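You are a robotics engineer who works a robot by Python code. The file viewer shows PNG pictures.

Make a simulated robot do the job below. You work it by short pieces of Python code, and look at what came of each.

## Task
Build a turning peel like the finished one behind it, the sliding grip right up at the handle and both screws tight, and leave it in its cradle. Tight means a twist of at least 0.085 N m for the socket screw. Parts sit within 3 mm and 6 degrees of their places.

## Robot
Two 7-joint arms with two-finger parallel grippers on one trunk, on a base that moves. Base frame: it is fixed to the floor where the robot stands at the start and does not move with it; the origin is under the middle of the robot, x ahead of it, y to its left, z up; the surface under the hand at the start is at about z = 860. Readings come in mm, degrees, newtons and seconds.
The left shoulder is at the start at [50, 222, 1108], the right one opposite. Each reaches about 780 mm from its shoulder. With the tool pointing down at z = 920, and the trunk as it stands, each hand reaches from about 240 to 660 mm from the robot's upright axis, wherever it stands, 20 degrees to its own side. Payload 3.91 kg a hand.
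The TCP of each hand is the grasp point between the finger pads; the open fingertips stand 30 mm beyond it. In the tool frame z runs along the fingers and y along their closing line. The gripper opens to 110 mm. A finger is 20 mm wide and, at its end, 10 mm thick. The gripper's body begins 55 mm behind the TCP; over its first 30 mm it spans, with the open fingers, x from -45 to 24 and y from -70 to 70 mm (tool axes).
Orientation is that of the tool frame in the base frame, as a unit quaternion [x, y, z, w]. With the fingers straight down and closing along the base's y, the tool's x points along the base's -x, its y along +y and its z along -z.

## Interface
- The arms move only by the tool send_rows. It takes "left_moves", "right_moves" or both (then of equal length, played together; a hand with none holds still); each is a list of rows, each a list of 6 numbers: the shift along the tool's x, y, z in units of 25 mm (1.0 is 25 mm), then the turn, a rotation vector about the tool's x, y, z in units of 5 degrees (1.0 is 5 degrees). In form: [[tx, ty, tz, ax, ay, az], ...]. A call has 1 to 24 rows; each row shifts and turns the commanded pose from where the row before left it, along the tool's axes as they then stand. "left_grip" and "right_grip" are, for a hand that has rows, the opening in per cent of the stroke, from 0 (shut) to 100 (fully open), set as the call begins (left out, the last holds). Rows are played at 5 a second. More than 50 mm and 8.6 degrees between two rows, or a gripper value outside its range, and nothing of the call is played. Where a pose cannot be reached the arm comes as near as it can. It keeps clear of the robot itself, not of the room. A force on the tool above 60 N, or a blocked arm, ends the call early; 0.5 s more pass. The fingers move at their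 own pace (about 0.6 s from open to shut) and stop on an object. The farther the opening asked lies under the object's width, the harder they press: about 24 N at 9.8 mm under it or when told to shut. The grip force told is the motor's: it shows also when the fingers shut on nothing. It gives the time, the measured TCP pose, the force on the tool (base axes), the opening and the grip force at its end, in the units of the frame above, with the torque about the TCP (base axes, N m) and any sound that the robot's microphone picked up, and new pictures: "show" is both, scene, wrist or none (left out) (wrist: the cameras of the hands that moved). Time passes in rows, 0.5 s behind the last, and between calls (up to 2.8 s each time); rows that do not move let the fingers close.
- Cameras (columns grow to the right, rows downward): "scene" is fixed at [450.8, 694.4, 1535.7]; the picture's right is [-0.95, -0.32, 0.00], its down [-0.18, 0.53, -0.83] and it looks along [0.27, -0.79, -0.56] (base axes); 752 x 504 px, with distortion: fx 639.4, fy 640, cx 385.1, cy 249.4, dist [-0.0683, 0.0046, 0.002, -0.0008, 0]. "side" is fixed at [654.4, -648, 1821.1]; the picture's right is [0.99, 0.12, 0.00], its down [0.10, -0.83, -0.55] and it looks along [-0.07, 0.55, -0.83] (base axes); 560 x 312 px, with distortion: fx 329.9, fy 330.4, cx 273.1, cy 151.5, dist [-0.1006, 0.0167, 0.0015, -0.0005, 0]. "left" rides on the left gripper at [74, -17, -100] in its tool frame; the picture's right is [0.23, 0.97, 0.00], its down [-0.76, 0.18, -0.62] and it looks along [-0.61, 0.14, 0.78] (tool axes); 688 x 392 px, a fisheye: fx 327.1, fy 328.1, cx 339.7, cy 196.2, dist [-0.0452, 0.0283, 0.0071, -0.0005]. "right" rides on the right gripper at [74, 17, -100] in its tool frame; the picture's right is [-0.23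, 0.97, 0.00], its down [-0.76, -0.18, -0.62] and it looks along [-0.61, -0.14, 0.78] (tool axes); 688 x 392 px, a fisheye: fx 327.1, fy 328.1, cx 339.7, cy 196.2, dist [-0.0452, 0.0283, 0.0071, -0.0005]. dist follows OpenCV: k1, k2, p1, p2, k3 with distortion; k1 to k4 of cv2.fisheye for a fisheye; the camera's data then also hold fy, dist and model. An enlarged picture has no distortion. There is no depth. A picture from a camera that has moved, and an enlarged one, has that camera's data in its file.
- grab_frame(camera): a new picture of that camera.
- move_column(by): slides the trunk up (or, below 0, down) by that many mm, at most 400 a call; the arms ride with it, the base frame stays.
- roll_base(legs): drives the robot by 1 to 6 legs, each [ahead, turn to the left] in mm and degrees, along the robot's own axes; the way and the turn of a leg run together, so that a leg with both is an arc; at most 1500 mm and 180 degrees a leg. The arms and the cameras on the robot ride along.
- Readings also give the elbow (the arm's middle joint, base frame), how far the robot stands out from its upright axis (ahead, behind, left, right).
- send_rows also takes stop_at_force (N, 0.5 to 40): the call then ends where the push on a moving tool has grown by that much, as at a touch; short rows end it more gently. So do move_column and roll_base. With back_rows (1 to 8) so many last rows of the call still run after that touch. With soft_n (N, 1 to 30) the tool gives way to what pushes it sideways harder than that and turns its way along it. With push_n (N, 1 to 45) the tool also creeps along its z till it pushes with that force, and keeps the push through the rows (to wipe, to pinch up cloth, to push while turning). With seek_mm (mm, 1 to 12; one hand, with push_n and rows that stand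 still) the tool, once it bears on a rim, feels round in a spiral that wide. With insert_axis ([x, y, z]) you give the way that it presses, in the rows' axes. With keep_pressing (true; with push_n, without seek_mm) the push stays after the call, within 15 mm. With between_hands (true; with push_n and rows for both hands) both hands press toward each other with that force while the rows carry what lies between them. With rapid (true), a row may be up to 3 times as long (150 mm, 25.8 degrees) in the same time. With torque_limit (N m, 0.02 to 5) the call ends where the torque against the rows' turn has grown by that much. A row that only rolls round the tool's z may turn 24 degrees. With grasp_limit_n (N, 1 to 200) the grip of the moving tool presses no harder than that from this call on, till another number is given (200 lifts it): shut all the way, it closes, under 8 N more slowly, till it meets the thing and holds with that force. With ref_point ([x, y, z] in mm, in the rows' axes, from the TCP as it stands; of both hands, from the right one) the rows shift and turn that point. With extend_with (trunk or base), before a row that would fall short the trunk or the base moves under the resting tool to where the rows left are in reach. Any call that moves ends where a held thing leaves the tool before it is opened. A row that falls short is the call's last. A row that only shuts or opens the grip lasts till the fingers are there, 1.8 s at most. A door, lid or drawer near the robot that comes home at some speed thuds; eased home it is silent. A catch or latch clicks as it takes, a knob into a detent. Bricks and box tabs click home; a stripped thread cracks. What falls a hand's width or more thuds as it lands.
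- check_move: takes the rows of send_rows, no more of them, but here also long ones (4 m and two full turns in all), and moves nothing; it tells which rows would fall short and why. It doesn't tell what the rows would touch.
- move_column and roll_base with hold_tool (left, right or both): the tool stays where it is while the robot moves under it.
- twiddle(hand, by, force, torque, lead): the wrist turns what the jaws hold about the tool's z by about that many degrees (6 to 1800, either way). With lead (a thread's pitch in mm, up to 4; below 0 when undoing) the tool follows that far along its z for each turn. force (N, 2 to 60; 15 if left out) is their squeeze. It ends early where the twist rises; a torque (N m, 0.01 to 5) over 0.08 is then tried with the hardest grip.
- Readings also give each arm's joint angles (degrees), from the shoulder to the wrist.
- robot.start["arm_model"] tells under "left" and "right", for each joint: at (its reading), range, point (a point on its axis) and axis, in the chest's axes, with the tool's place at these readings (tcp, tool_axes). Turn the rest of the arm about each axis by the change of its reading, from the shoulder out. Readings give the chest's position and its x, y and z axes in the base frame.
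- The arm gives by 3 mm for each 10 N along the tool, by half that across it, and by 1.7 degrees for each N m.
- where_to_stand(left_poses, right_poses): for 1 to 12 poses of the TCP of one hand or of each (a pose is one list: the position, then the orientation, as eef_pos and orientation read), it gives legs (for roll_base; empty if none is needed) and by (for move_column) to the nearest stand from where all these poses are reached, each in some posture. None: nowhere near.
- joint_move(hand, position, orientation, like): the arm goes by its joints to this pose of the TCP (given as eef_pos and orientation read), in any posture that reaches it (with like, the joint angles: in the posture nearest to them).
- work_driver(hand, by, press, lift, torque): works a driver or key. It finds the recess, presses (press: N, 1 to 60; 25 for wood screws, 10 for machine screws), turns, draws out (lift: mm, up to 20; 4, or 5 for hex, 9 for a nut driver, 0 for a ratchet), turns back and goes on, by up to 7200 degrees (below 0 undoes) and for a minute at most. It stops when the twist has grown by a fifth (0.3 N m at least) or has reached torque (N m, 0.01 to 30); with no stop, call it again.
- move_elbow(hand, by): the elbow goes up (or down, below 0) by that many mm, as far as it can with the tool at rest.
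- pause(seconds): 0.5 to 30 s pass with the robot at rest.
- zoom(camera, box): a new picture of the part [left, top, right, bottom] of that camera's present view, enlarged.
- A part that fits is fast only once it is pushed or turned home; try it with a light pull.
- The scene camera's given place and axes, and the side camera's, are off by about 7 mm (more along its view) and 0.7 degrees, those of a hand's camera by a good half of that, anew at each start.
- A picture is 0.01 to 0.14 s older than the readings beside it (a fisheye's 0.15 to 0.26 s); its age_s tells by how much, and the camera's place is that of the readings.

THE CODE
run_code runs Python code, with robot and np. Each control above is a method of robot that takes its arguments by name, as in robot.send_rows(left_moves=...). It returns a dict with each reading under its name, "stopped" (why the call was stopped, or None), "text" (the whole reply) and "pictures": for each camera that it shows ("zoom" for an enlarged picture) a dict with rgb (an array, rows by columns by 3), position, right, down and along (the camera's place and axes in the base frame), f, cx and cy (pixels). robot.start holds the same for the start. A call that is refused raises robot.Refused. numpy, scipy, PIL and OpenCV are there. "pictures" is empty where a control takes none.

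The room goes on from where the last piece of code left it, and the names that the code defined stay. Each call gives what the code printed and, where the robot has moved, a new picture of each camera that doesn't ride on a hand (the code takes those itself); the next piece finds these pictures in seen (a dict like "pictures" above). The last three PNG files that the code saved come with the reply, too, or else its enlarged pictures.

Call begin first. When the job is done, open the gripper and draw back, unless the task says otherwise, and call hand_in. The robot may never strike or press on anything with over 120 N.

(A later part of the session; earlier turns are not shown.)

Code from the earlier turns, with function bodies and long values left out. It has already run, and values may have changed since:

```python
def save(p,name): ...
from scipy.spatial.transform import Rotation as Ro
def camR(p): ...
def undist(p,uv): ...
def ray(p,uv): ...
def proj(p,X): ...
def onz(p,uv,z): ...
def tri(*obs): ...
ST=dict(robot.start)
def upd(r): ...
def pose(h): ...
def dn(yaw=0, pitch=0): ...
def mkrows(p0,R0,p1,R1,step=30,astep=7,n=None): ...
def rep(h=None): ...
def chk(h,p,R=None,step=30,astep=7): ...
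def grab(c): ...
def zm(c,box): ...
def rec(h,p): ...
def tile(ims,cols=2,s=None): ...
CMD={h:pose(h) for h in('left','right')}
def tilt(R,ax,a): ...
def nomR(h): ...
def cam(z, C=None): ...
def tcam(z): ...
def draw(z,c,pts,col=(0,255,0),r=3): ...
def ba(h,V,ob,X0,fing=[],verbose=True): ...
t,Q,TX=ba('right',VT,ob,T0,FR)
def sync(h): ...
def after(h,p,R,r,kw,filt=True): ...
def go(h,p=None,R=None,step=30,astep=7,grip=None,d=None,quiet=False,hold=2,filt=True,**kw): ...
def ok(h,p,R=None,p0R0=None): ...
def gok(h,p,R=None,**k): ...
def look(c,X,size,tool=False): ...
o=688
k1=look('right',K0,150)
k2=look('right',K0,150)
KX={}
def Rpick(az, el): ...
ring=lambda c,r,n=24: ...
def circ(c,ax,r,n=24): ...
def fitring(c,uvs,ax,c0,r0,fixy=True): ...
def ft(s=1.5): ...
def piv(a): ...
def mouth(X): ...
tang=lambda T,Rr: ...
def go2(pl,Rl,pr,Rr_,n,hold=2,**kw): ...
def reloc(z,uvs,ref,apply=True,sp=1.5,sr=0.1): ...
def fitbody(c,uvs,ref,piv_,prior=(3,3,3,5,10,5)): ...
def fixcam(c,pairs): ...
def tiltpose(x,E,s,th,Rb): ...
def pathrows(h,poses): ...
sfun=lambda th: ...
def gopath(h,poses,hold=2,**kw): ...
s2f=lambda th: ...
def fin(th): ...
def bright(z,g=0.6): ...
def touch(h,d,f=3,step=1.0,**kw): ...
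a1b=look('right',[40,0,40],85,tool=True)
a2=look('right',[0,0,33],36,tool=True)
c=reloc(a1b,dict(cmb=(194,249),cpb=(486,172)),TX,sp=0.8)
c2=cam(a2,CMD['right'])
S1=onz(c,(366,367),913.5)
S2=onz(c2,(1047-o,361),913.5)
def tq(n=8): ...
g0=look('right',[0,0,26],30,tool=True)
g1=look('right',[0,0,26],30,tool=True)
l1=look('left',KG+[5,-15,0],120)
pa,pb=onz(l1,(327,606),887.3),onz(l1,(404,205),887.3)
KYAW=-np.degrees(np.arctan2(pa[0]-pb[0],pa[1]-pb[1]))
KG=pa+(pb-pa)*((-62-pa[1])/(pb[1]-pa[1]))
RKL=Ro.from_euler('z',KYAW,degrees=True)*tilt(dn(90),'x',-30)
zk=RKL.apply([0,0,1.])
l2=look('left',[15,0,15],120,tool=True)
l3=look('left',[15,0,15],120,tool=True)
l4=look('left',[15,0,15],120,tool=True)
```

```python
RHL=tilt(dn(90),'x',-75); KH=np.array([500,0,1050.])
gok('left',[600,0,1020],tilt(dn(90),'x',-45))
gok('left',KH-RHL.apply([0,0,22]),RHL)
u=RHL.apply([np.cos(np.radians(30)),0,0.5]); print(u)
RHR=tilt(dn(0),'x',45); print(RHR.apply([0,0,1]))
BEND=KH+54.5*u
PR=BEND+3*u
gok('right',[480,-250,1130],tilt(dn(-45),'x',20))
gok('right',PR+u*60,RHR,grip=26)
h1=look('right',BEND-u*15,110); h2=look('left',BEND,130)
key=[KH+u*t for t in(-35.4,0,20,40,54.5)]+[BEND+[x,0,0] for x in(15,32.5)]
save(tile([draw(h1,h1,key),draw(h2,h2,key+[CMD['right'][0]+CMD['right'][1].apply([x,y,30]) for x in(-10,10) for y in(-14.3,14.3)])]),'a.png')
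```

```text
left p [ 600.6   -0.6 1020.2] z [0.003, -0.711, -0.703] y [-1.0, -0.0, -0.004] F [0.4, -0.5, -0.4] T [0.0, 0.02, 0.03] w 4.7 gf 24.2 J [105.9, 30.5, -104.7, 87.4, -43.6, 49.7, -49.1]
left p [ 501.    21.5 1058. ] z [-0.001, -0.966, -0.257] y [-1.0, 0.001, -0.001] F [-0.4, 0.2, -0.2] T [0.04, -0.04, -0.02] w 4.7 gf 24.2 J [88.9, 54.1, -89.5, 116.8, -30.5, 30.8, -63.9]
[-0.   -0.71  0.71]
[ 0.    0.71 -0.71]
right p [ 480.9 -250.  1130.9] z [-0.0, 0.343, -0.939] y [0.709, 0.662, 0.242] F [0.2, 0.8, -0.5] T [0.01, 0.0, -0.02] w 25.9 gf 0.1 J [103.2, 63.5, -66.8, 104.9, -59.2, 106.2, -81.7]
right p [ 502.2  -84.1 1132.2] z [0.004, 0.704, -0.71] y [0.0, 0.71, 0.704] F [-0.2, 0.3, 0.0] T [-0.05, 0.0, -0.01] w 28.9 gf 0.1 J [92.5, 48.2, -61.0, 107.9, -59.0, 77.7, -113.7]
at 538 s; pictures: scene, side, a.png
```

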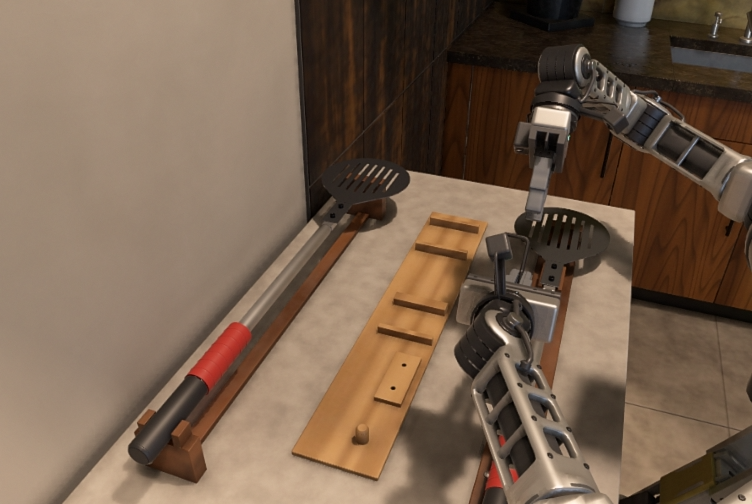

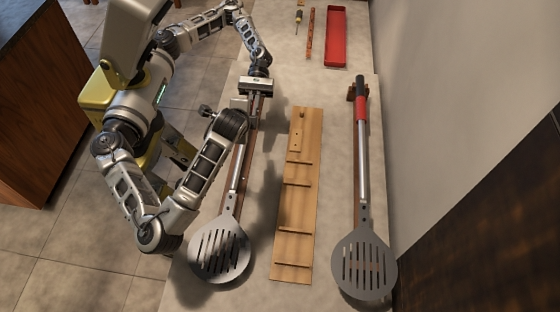

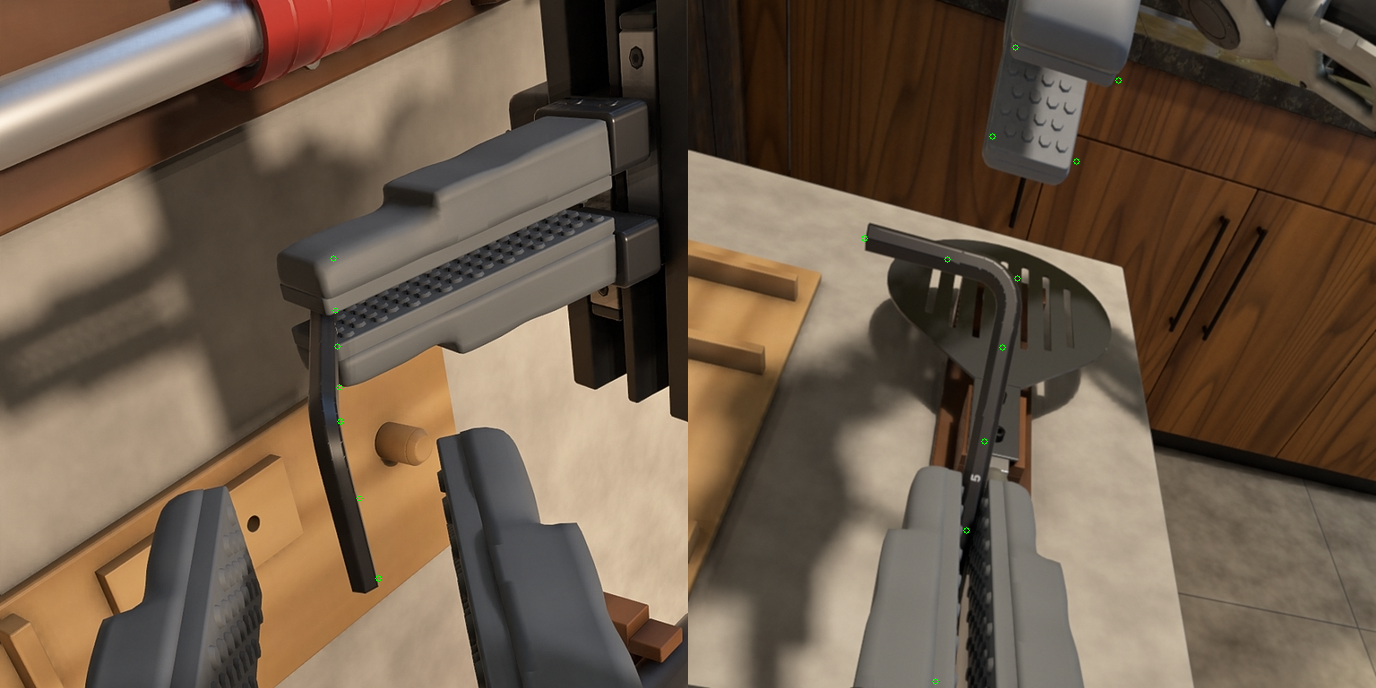

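```python
c=tcam(h1)
def onplane(c,uv,p,n):
    o_,d=ray(c,uv); n=np.array(n,float); return o_+d*((np.array(p)-o_)@n)/(d@n)
for uv in[(322,320),(322,380)]: print([onplane(c,uv,[x,0,0],[1,0,0]) for x in(-1,0,1)])
print(onz(c,(364,587),63),onz(c,(340,490),63))
q=onplane(c,(322,350),[0,0,0],[1,0,0])
go('right',d=RHR.apply([0,q[1],45]),step=6,stop_at_force=3,filt=False)
h1=look('right',[0,0,30],90,tool=True); h2=look('left',BEND,90)
save(tile([draw(h1,tcam(h1),[[0,0,z] for z in(18,30,40,50)]+[[-32.5,0,18]]),h2]),'a.png')
```

```text
[array([ -1.  ,  -3.07, 116.98]), array([  0.  ,  -2.85, 114.09]), array([  1.  ,  -2.64, 111.19])]
[array([-1.  , -3.26, 85.21]), array([ 0.  , -3.04, 82.73]), array([ 1.  , -2.82, 80.25])]
[-33.61  -2.83  63.  ] [-12.54  -2.8   63.  ]
right p [ 499.6  -53.8 1099.4] z [0.003, 0.704, -0.71] y [0.003, 0.71, 0.704] F [-0.4, -0.5, 0.2] T [0.05, -0.02, 0.0] w 28.9 gf 0.1 J [89.4, 45.4, -63.7, 110.9, -64.3, 72.4, -111.2]
at 540 s; pictures: scene, side, a.png
```

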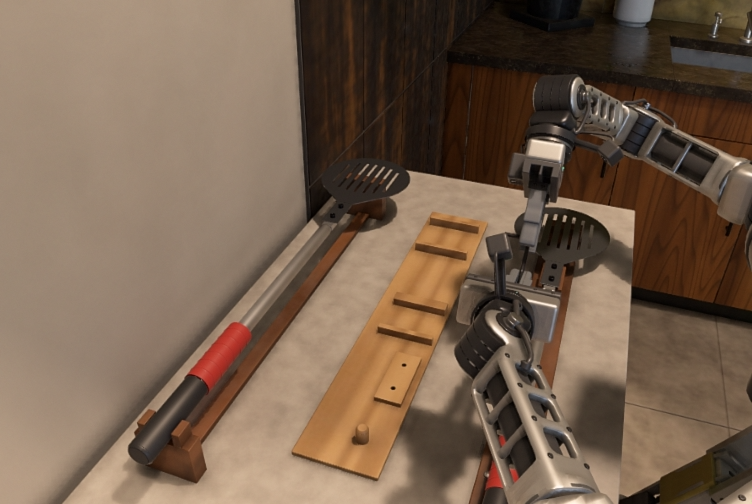

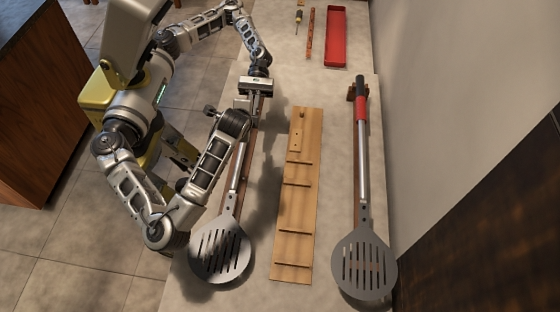

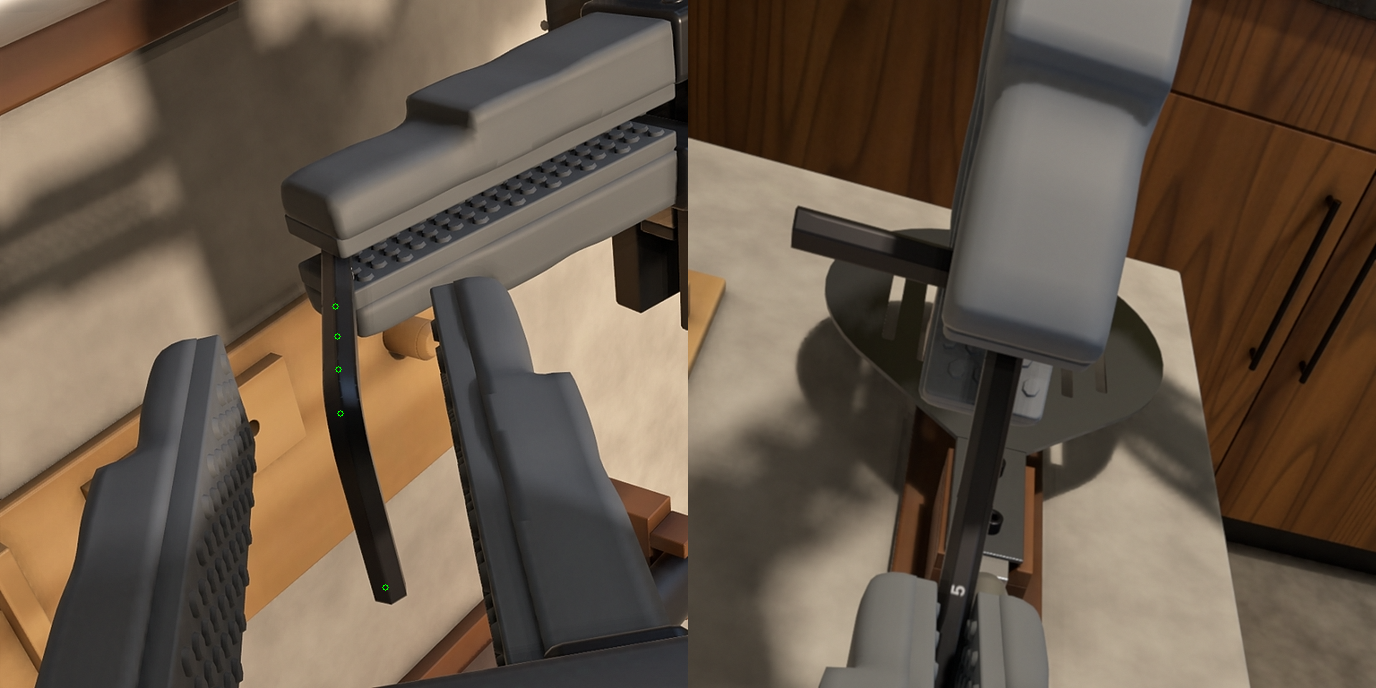

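```python
go('right',d=RHR.apply([0,0.1,14]),step=4,stop_at_force=3,filt=False)
go('right',grip=0,hold=5,filt=False,grasp_limit_n=200); rep('left')
HAND=(CMD['left'],CMD['right'])
h2=look('left',BEND-u*20,100)
go('left',grip=26,hold=4,filt=False)
h3=look('left',BEND-u*35,130)
go('left',d=-RHL.apply([0,0,45]),step=8,filt=False)
h4=look('left',BEND-u*45,130); h5=look('right',[0,0,65],60,tool=True)
save(tile([h2,h3]),'a.png'); save(tile([h4,draw(bright(h5),tcam(h5),[[0,0,z] for z in(30,50,70,92.7)])]),'b.png')
```

```text
right p [ 500.8  -42.5 1089.4] z [0.005, 0.704, -0.71] y [0.002, 0.71, 0.704] F [-0.4, 0.1, 0.3] T [-0.02, -0.02, 0.02] w 28.9 gf 0.1 J [88.5, 44.1, -64.7, 111.5, -66.2, 70.8, -110.4]
right p [ 500.8  -42.5 1089.4] z [0.005, 0.704, -0.71] y [0.002, 0.71, 0.704] F [0.8, 0.4, -0.1] T [0.03, 0.02, 0.03] w 4.9 gf 24.2 J [88.5, 44.1, -64.7, 111.5, -66.2, 70.7, -110.4]
left p [ 501.    21.5 1057.9] z [-0.002, -0.967, -0.256] y [-1.0, 0.002, 0.0] F [-0.1, -0.5, -0.3] T [-0.01, 0.0, -0.01] w 4.7 gf 23.8 J [90.7, 54.1, -91.1, 116.7, -28.7, 30.5, -65.0]
left p [ 501.    21.5 1057.9] z [-0.002, -0.967, -0.256] y [-1.0, 0.002, 0.0] F [-0.4, -0.1, -0.1] T [0.01, 0.0, 0.01] w 28.6 gf 0.1 J [90.7, 54.1, -91.1, 116.7, -28.7, 30.5, -65.0]
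left p [ 499.8   65.2 1068. ] z [-0.002, -0.967, -0.256] y [-1.0, 0.002, 0.0] F [0.0, -0.5, 1.2] T [0.04, -0.04, 0.02] w 28.6 gf 0.0 J [89.6, 61.4, -87.8, 116.7, -26.2, 38.2, -67.2]
at 546 s; pictures: scene, side, a.png, b.png
```

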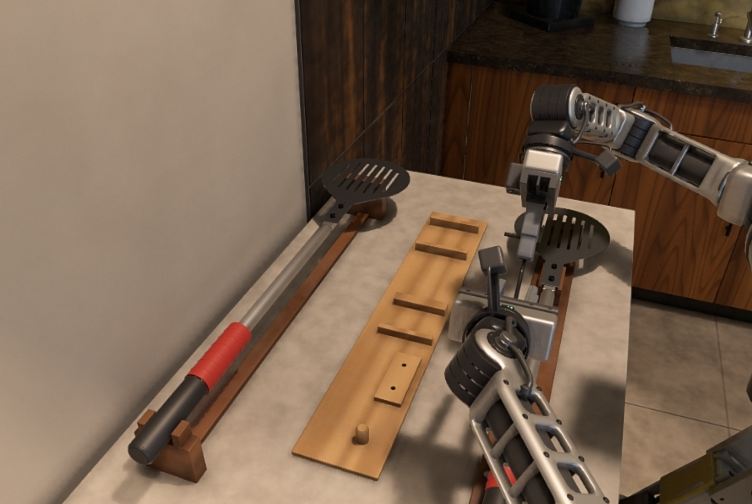

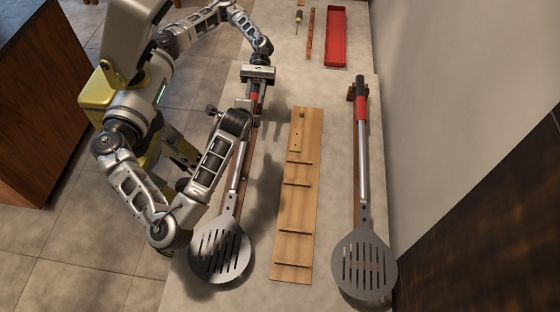

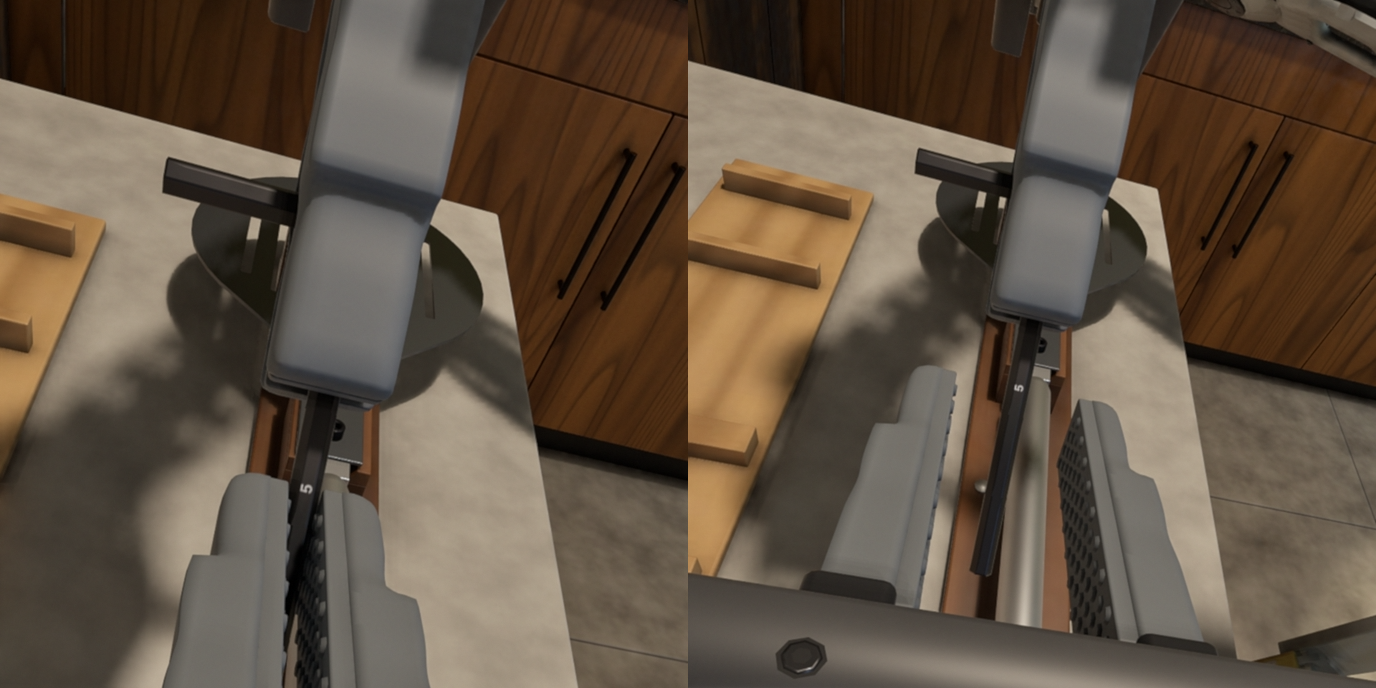

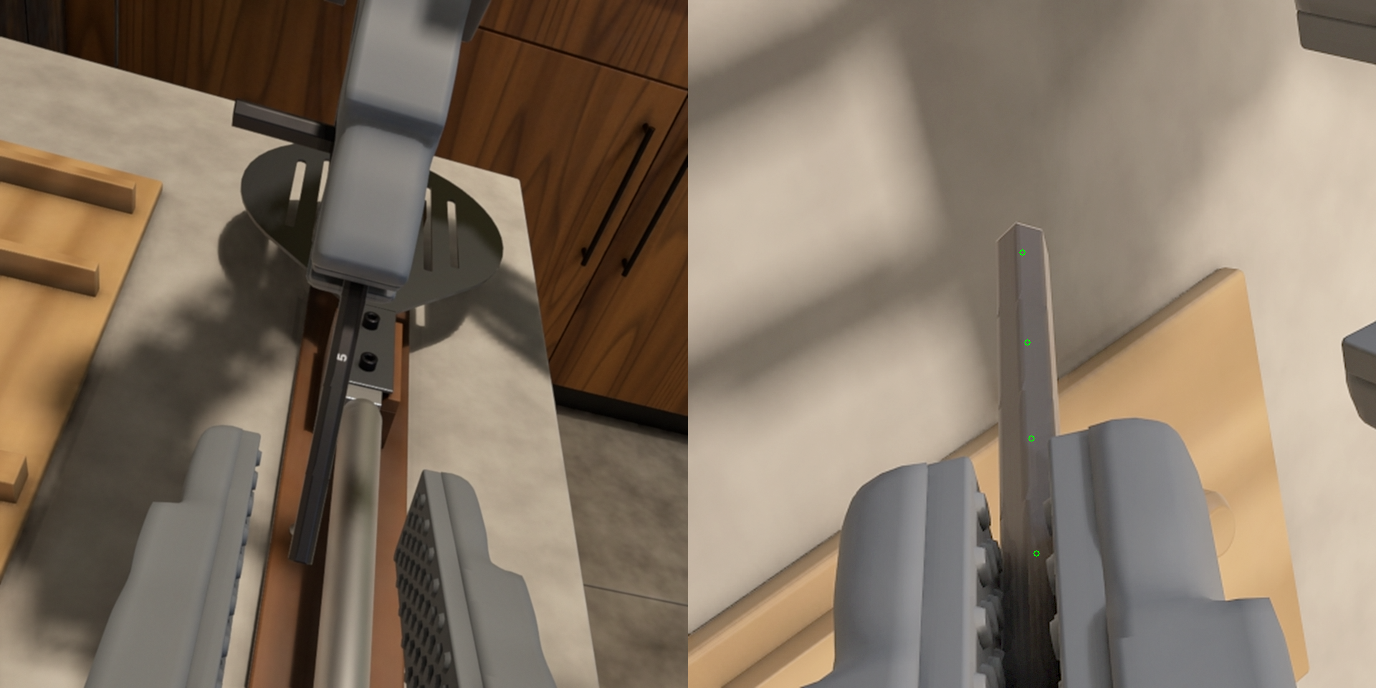

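```python
TIPK=CMD['right'][0]+RHR.apply([0,0,93])
ims=[look('left',TIPK+u*15,50)]
for a in(90,180):
    gok('right',CMD['right'][0],RHR*Ro.from_euler('z',a,degrees=True),astep=8,filt=False)
    ims.append(look('left',TIPK+u*15,50))
ro_=ims
save(tile([bright(ims[0]),bright(ims[2])]),'a.png'); save(bright(ims[1]),'b.png')
```

```text
right p [ 501.2  -43.5 1089.1] z [-0.003, 0.705, -0.71] y [1.0, -0.001, -0.005] F [0.2, 0.3, -0.1] T [-0.03, 0.01, 0.05] w 4.9 gf 24.2 J [95.9, 46.0, -74.1, 111.0, -60.9, 65.7, -23.7]
right p [ 500.9  -43.4 1089.2] z [-0.003, 0.706, -0.708] y [-0.003, -0.708, -0.706] F [-0.2, 0.2, 0.9] T [-0.03, 0.01, 0.02] w 4.9 gf 24.2 J [107.3, 47.4, -88.2, 111.3, -53.5, 58.5, 61.4]
at 552 s; pictures: scene, side, a.png, b.png
```

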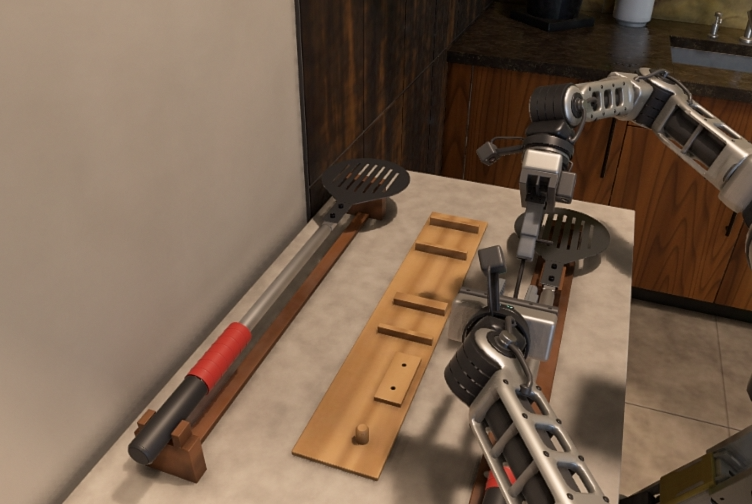

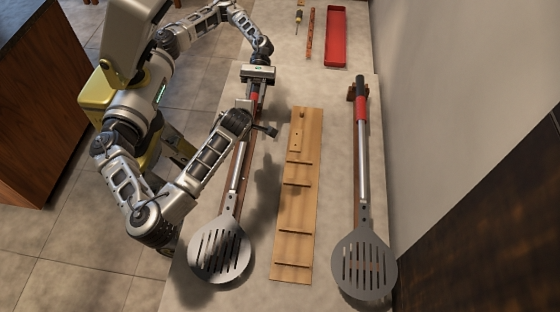

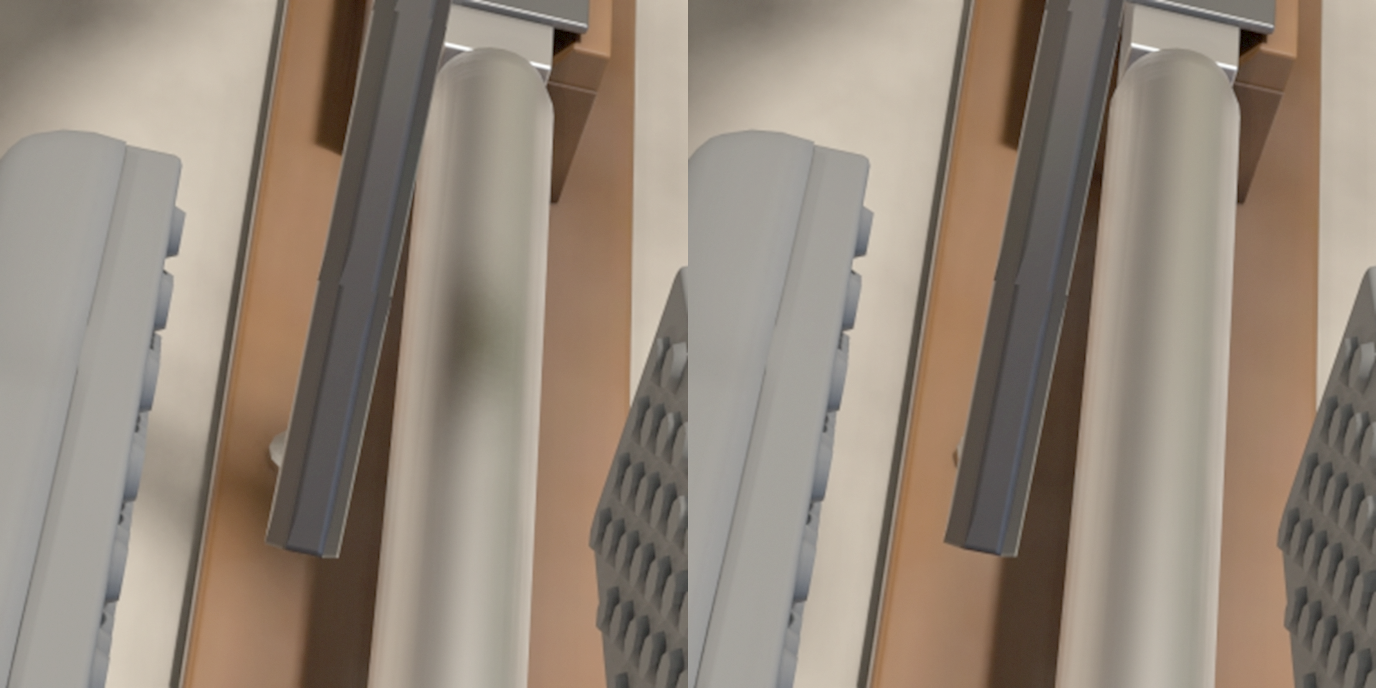

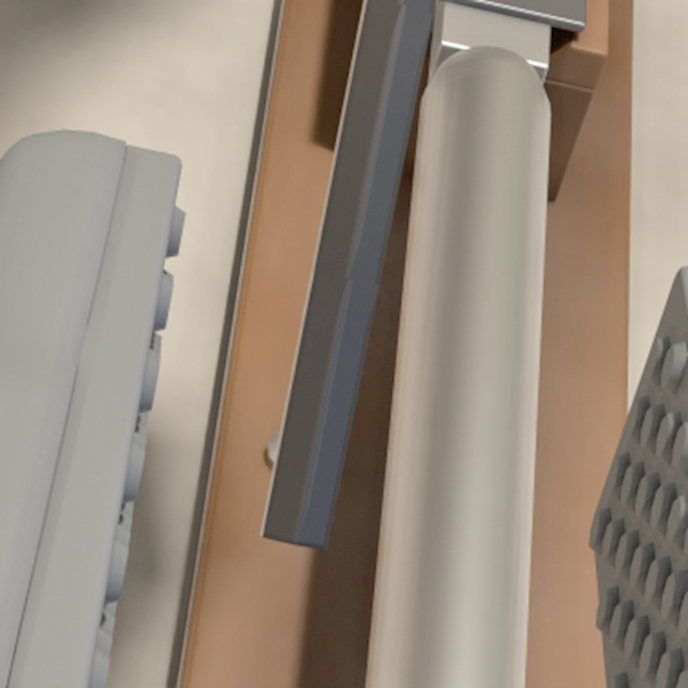

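```python
gok('right',CMD['right'][0],RHR*Ro.from_euler('z',90,degrees=True),astep=8,filt=False)
go('left',d=-RHL.apply([0,0,80]),step=20)
gok('left',[470,260,1100],tilt(dn(90),'x',-45))
KT=np.array([0.35,0.1,92.2])
gok('right',[475,-200,1080],dn(-90))
gok('right',[S2[0],S2[1]-0.35,1035],dn(-90),step=15)
v1=look('right',[464.3,-235,910],75)
gok('right',[S2[0],S2[1]-0.35,913.5+92.2+7],dn(-90),step=6)
v2=look('right',[464.3,-235,910],75); v3=look('right',[0,0,97],30,tool=True)
save(tile([draw(v2,v2,[TX[k] for k in('cmb','cpb')]+[S1,S2]),draw(bright(v3),v3,ring(S2,4.8))]),'a.png'); save(bright(zm('scene',[538,250,570,284])),'b.png')
```

```text
right p [ 501.2  -43.9 1089.1] z [-0.001, 0.707, -0.707] y [1.0, 0.001, -0.001] F [-0.1, -0.1, 0.4] T [0.03, 0.03, -0.01] w 4.9 gf 23.7 J [95.8, 46.4, -74.3, 111.5, -61.1, 65.1, -24.0]
left p [ 500.   141.3 1089.1] z [0.0, -0.967, -0.254] y [-1.0, 0.0, 0.0] F [1.0, 0.6, 0.4] T [-0.01, 0.0, 0.01] w 28.6 gf 0.0 J [88.7, 71.9, -82.7, 112.9, -21.6, 52.7, -70.7]
left p [ 471.6  260.4 1100.1] z [0.0, -0.707, -0.707] y [-1.0, 0.002, -0.002] F [-0.8, -0.7, 0.4] T [0.01, -0.04, -0.02] w 28.6 gf 0.2 J [101.8, 79.7, -78.5, 107.8, -42.7, 85.7, -54.1]
right p [ 474.5 -201.1 1078.8] z [-0.001, -0.004, -1.0] y [1.0, -0.003, -0.001] F [0.3, -0.2, -0.1] T [0.01, -0.01, 0.01] w 4.9 gf 23.7 J [111.0, 51.8, -82.7, 113.7, -68.0, 106.1, -24.0]
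right p [ 464.  -257.7 1034.5] z [-0.0, -0.003, -1.0] y [1.0, -0.003, 0.0] F [0.2, 0.3, -0.1] T [-0.01, -0.02, -0.03] w 4.9 gf 23.9 J [105.6, 64.5, -84.0, 120.1, -73.8, 103.9, -32.0]
right p [ 463.9 -256.4 1012.7] z [0.0, -0.003, -1.0] y [1.0, 0.0, 0.0] F [-0.7, -0.9, 0.4] T [0.0, 0.01, 0.04] w 4.9 gf 23.8 J [104.8, 65.5, -87.3, 121.7, -76.2, 100.5, -32.3]
at 563 s; pictures: scene, side, a.png, b.png
```

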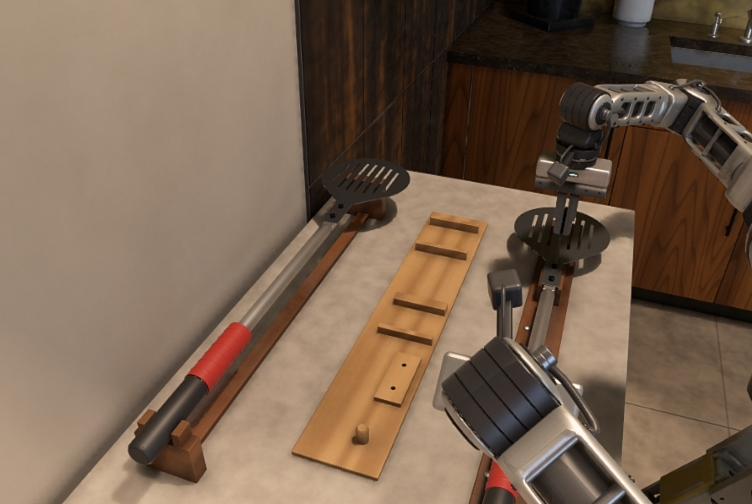

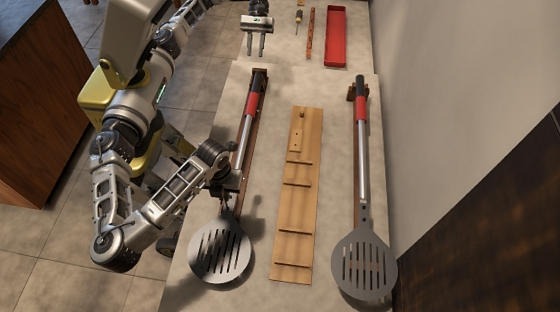

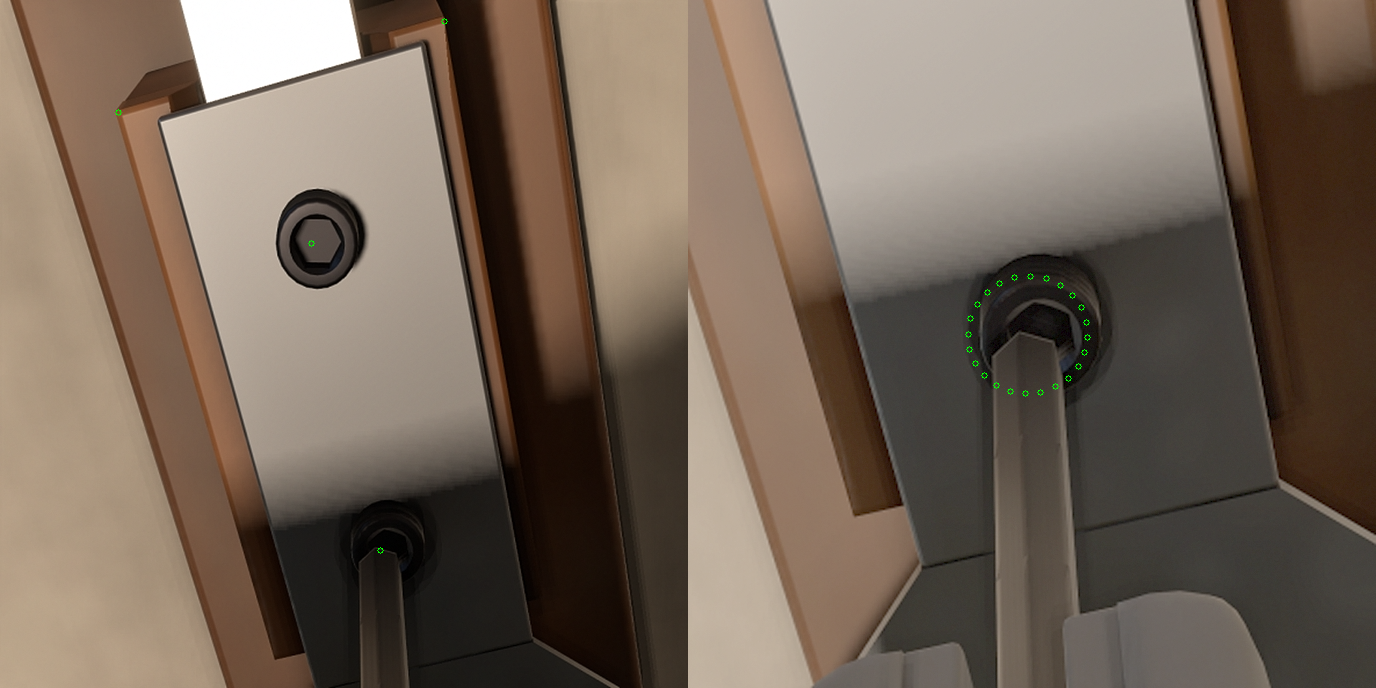

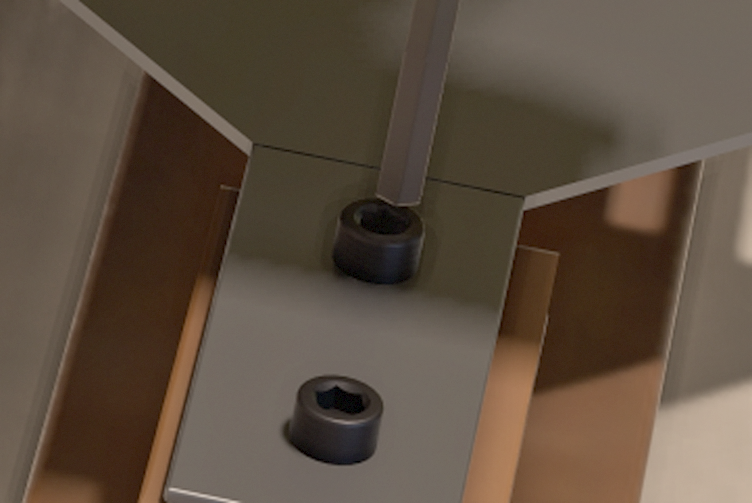

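```python
S2n=onz(v3,(1039.5-o,335),913.5); S1n=onz(v2,(315.5,244.5),913.5); print(S2n,S1n)
hexA0=v2
go('right',d=[S2n[0]-S2[0],S2n[1]-S2[1],0],filt=False)
print('free',tq(6))
r=upd(robot.work_driver(hand='right',by=180,press=10,lift=5,torque=0.2)); print(r['text']); sync('right'); rep('right')
v3=look('right',[0,0,92],34,tool=True); v4=look('right',[0,0,50],100,tool=True)
save(tile([bright(v3),v4]),'a.png'); save(bright(zm('scene',[538,250,570,284])),'b.png')
```

```text
[ 464.96 -256.18  913.5 ] [ 464.6  -218.61  913.5 ]
right p [ 465.7 -257.1 1012.7] z [-0.003, -0.003, -1.0] y [1.0, -0.004, -0.003] F [-0.4, -0.1, -0.3] T [0.02, 0.0, 0.0] w 4.9 gf 23.6 J [104.7, 65.3, -87.3, 121.4, -76.2, 100.5, -32.3]
free (array([ 0.  ,  0.01, -0.  ]), array([-0.1,  0.2, -0.3]))
time_s: 582.6
left_eef_pos: [471.7, 260.0, 1100.0]
left_orientation: [-0.653, 0.654, -0.271, -0.27]
left_force: [0.7, -0.3, -0.3]
left_ft_torque: [0.01, 0.01, 0.04]
left_grip_width: 28.6
left_grip_force: 0.1
left_joint angles: [101.8, 79.7, -78.5, 107.8, -42.6, 85.7, -54.1]
left_elbow: [230.8, 511.3, 1127.7]
right_eef_pos: [465.1, -256.9, 1004.5]
right_orientation: [0.935, 0.354, -0.006, 0.006]
right_force: [-0.7, -0.1, -0.1]
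right_ft_torque: [0.01, 0.03, 0.06]
right_grip_width: 4.9
right_grip_force: 24.0
right_joint angles: [102.7, 64.9, -86.5, 121.8, -77.5, 100.7, 16.7]
right_elbow: [303.7, -483.5, 1140.4]
trunk travel left (down, up): [-351.0, 132.0]
robot x, y, heading: [111.5, -0.8, 0.1]
stands out: [448.0, 293.0, 573.0, 545.0]
chest position: [109.4, 0.7, 1108.3]
chest axes: [[1.0, 0.0, 0.0], [0.0, 1.0, -0.0001], [0.0, 0.0001, 1.0]]
turned: 26.0
stopped: the grip bears no more twist
right p [ 465.1 -256.9 1004.5] z [-0.007, -0.015, -1.0] y [0.662, -0.749, 0.007] F [-0.7, -0.1, -0.1] T [0.01, 0.03, 0.06] w 4.9 gf 24.0 J [102.7, 64.9, -86.5, 121.8, -77.5, 100.7, 16.7]
STOPPED the grip bears no more twist
at 583 s; pictures: scene, side, a.png, b.png
```

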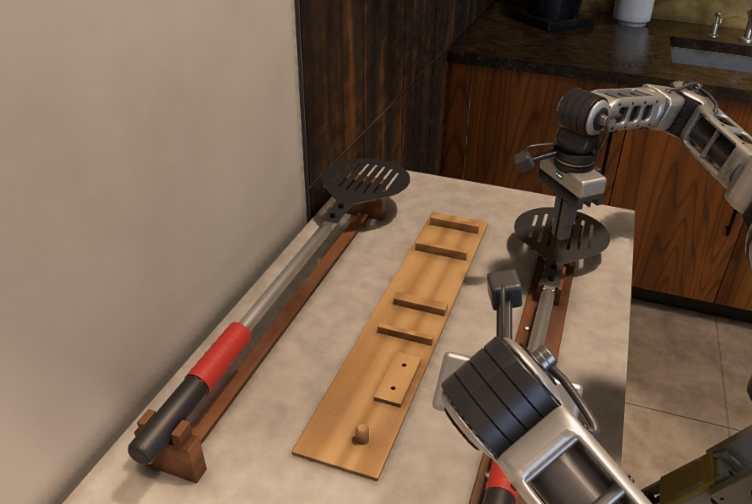

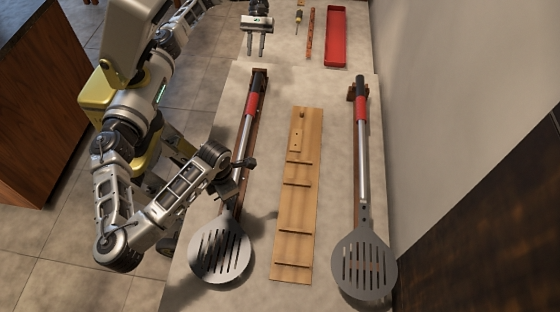

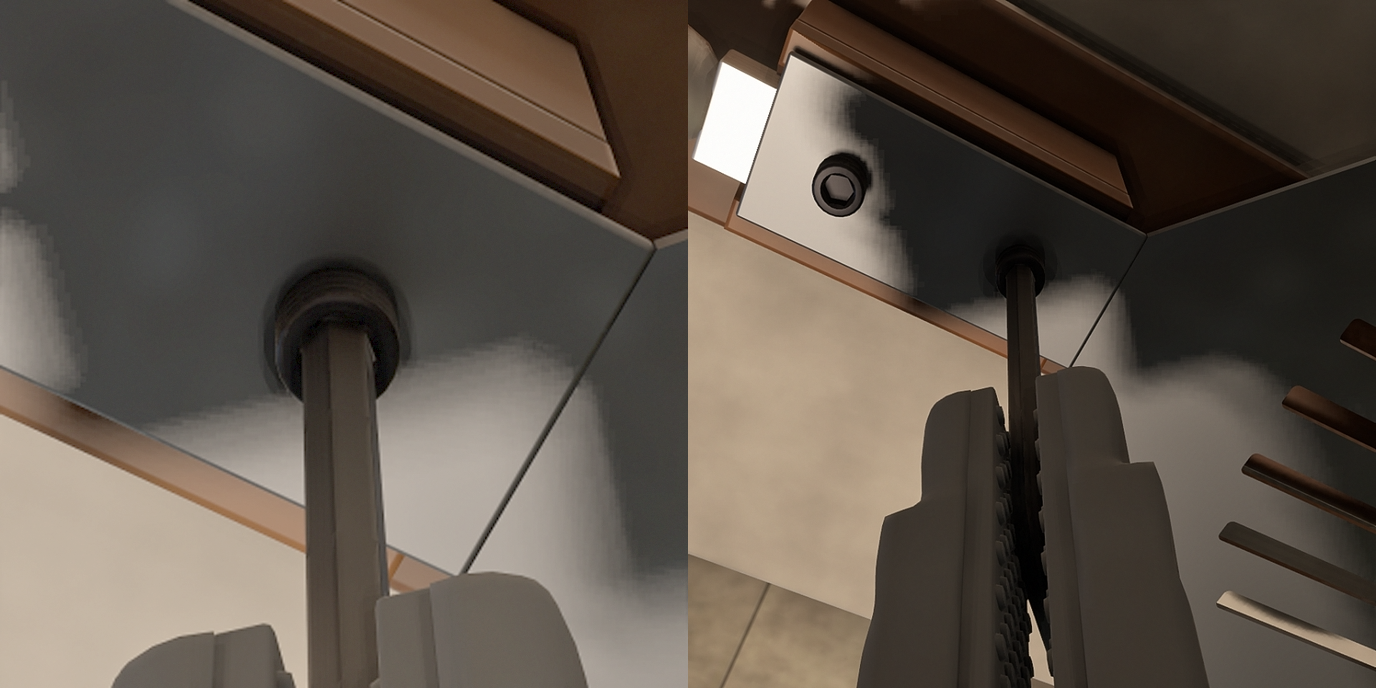

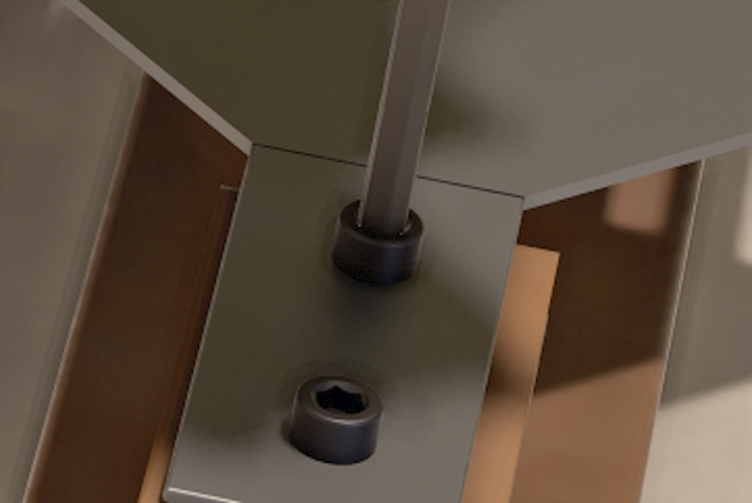

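```python
np.set_printoptions(precision=3)
def roll(a):
    r=upd(robot.send_rows(right_moves=[[0,0,0,0,0,a/5]])); CMD['right']=(CMD['right'][0],CMD['right'][1]*Ro.from_euler('z',a,degrees=True)); return r
print(0,tq(6),ST['right_grip_width'])
tot=0
for k in range(6):
    r=roll(2); tot+=2; t0=r['right_ft_torque'][2]; t=tq(6); print(tot,t0,t,ST['right_grip_width'],ST['right_grip_force'],[l for l in r['text'].split('\n') if 'sound' in l])
    if t[0][2]>0.17 or ST['right_grip_width']>6.5: break
v3=look('right',[0,0,92],34,tool=True); v4=look('right',[0,0,50],100,tool=True)
save(tile([bright(v3),bright(v4)]),'a.png')
```

```text
0 (array([0.01 , 0.005, 0.027]), array([ 0. , -0.2, -0.2])) 4.9
2 0.18 (array([0.022, 0.012, 0.097]), array([ 0.3, -0.4,  0.1])) 4.9 23.8 []
4 0.2 (array([0.05 , 0.008, 0.132]), array([-0.1, -0.4,  0.3])) 4.8 23.8 []
6 0.2 (array([0.147, 0.048, 0.138]), array([-0.2,  1.1, -0.2])) 4.8 23.6 []
8 0.22 (array([0.11 , 0.03 , 0.118]), array([-0.2,  0.6,  0.1])) 4.8 23.8 []
10 0.17 (array([0.068, 0.08 , 0.125]), array([-0.5,  0.1, -0.4])) 4.8 23.4 []
12 0.19 (array([0.04 , 0.042, 0.178]), array([-0.1, -0.4,  0.1])) 4.8 24.1 []
at 598 s; pictures: scene, side, a.png
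```

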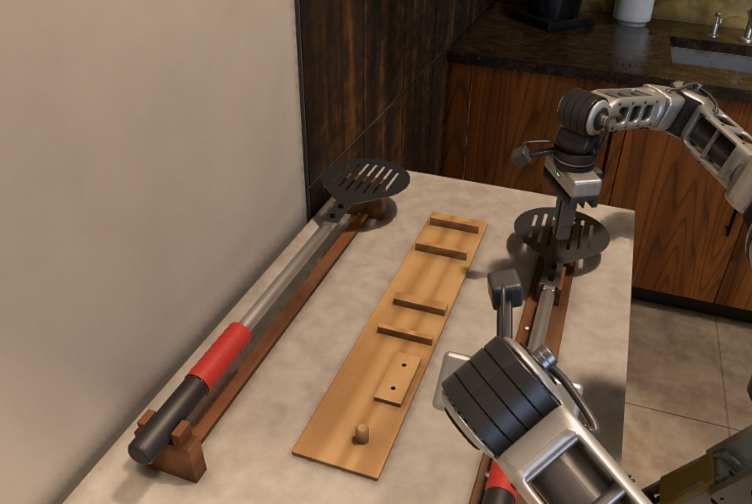

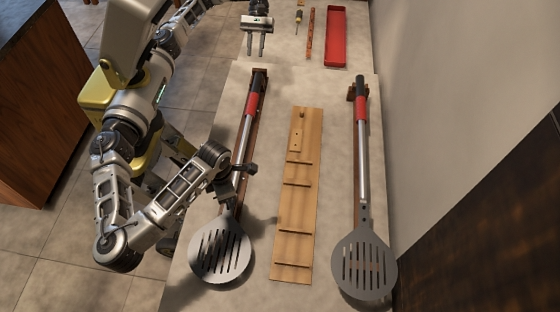

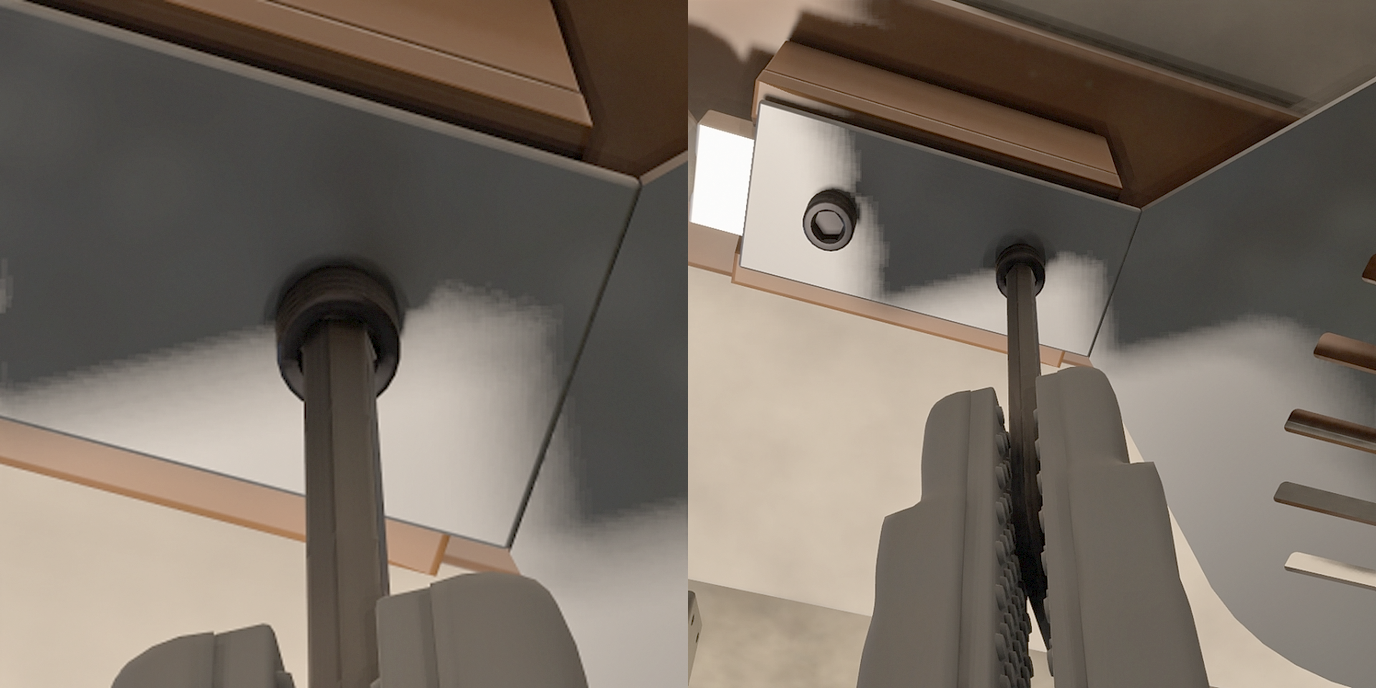

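```python
print(tq(6))
roll(-1.5); print(tq(4))
zt_=CMD['right'][1].apply([0,0,1.])
r=go('right',d=-zt_*9,step=1.5,stop_at_force=5,filt=False)
s_1=zm('scene',[538,250,570,284])
if not r['stopped']:
    go('right',d=[0,0,8],step=4)
    gok('right',[S2n[0],S2n[1]-15,1030],dn(-90))
    v5=look('right',[464.5,-237,910],70)
    gok('right',[S1n[0],S1n[1]-0.35,1012.2],dn(-90),step=8)
    v2=look('right',[464.5,-212,910],60); v3=look('right',[0,0,97],30,tool=True)
    save(tile([draw(v2,v2,[TX[k] for k in('cmb','cpb')]+[S1n]),draw(bright(v3),v3,ring(S1n,4.8))]),'a.png'); save(tile([bright(s_1),bright(zm('scene',[538,256,570,290]))]),'b.png'); save(bright(v5),'c.png')
```

```text
(array([0.05 , 0.055, 0.133]), array([-0.2, -0.2, -0.2]))
(array([0.068, 0.045, 0.057]), array([-0.4,  0.4, -0.1]))
right p [ 465.2 -257.5 1012.2] z [-0.004, -0.016, -1.0] y [0.513, -0.858, 0.011] F [0.1, 0.2, -3.3] T [0.04, 0.01, 0.05] w 4.5 gf 24.0 J [103.3, 64.6, -85.6, 121.2, -76.7, 101.8, 27.4]
right p [ 465.4 -256.1 1020.4] z [-0.004, -0.016, -1.0] y [0.513, -0.858, 0.011] F [-0.3, 1.4, -4.2] T [0.05, 0.04, 0.05] w 4.5 gf 24.2 J [104.1, 64.2, -84.9, 120.6, -75.6, 102.9, 27.4]
right p [ 464.8 -271.2 1029.8] z [0.003, -0.0, -1.0] y [1.0, -0.001, 0.003] F [-0.5, 0.2, 0.0] T [0.01, -0.02, 0.0] w 4.5 gf 24.2 J [102.5, 66.7, -81.0, 119.9, -75.2, 105.0, -34.4]
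right p [ 465.9 -219.2 1011.2] z [0.004, -0.001, -1.0] y [1.0, -0.003, 0.004] F [0.1, 0.5, 0.4] T [0.01, 0.0, 0.01] w 4.5 gf 24.0 J [102.0, 58.6, -83.8, 122.1, -75.9, 100.4, -24.7]
at 609 s; pictures: scene, side, a.png, b.png, c.png
```

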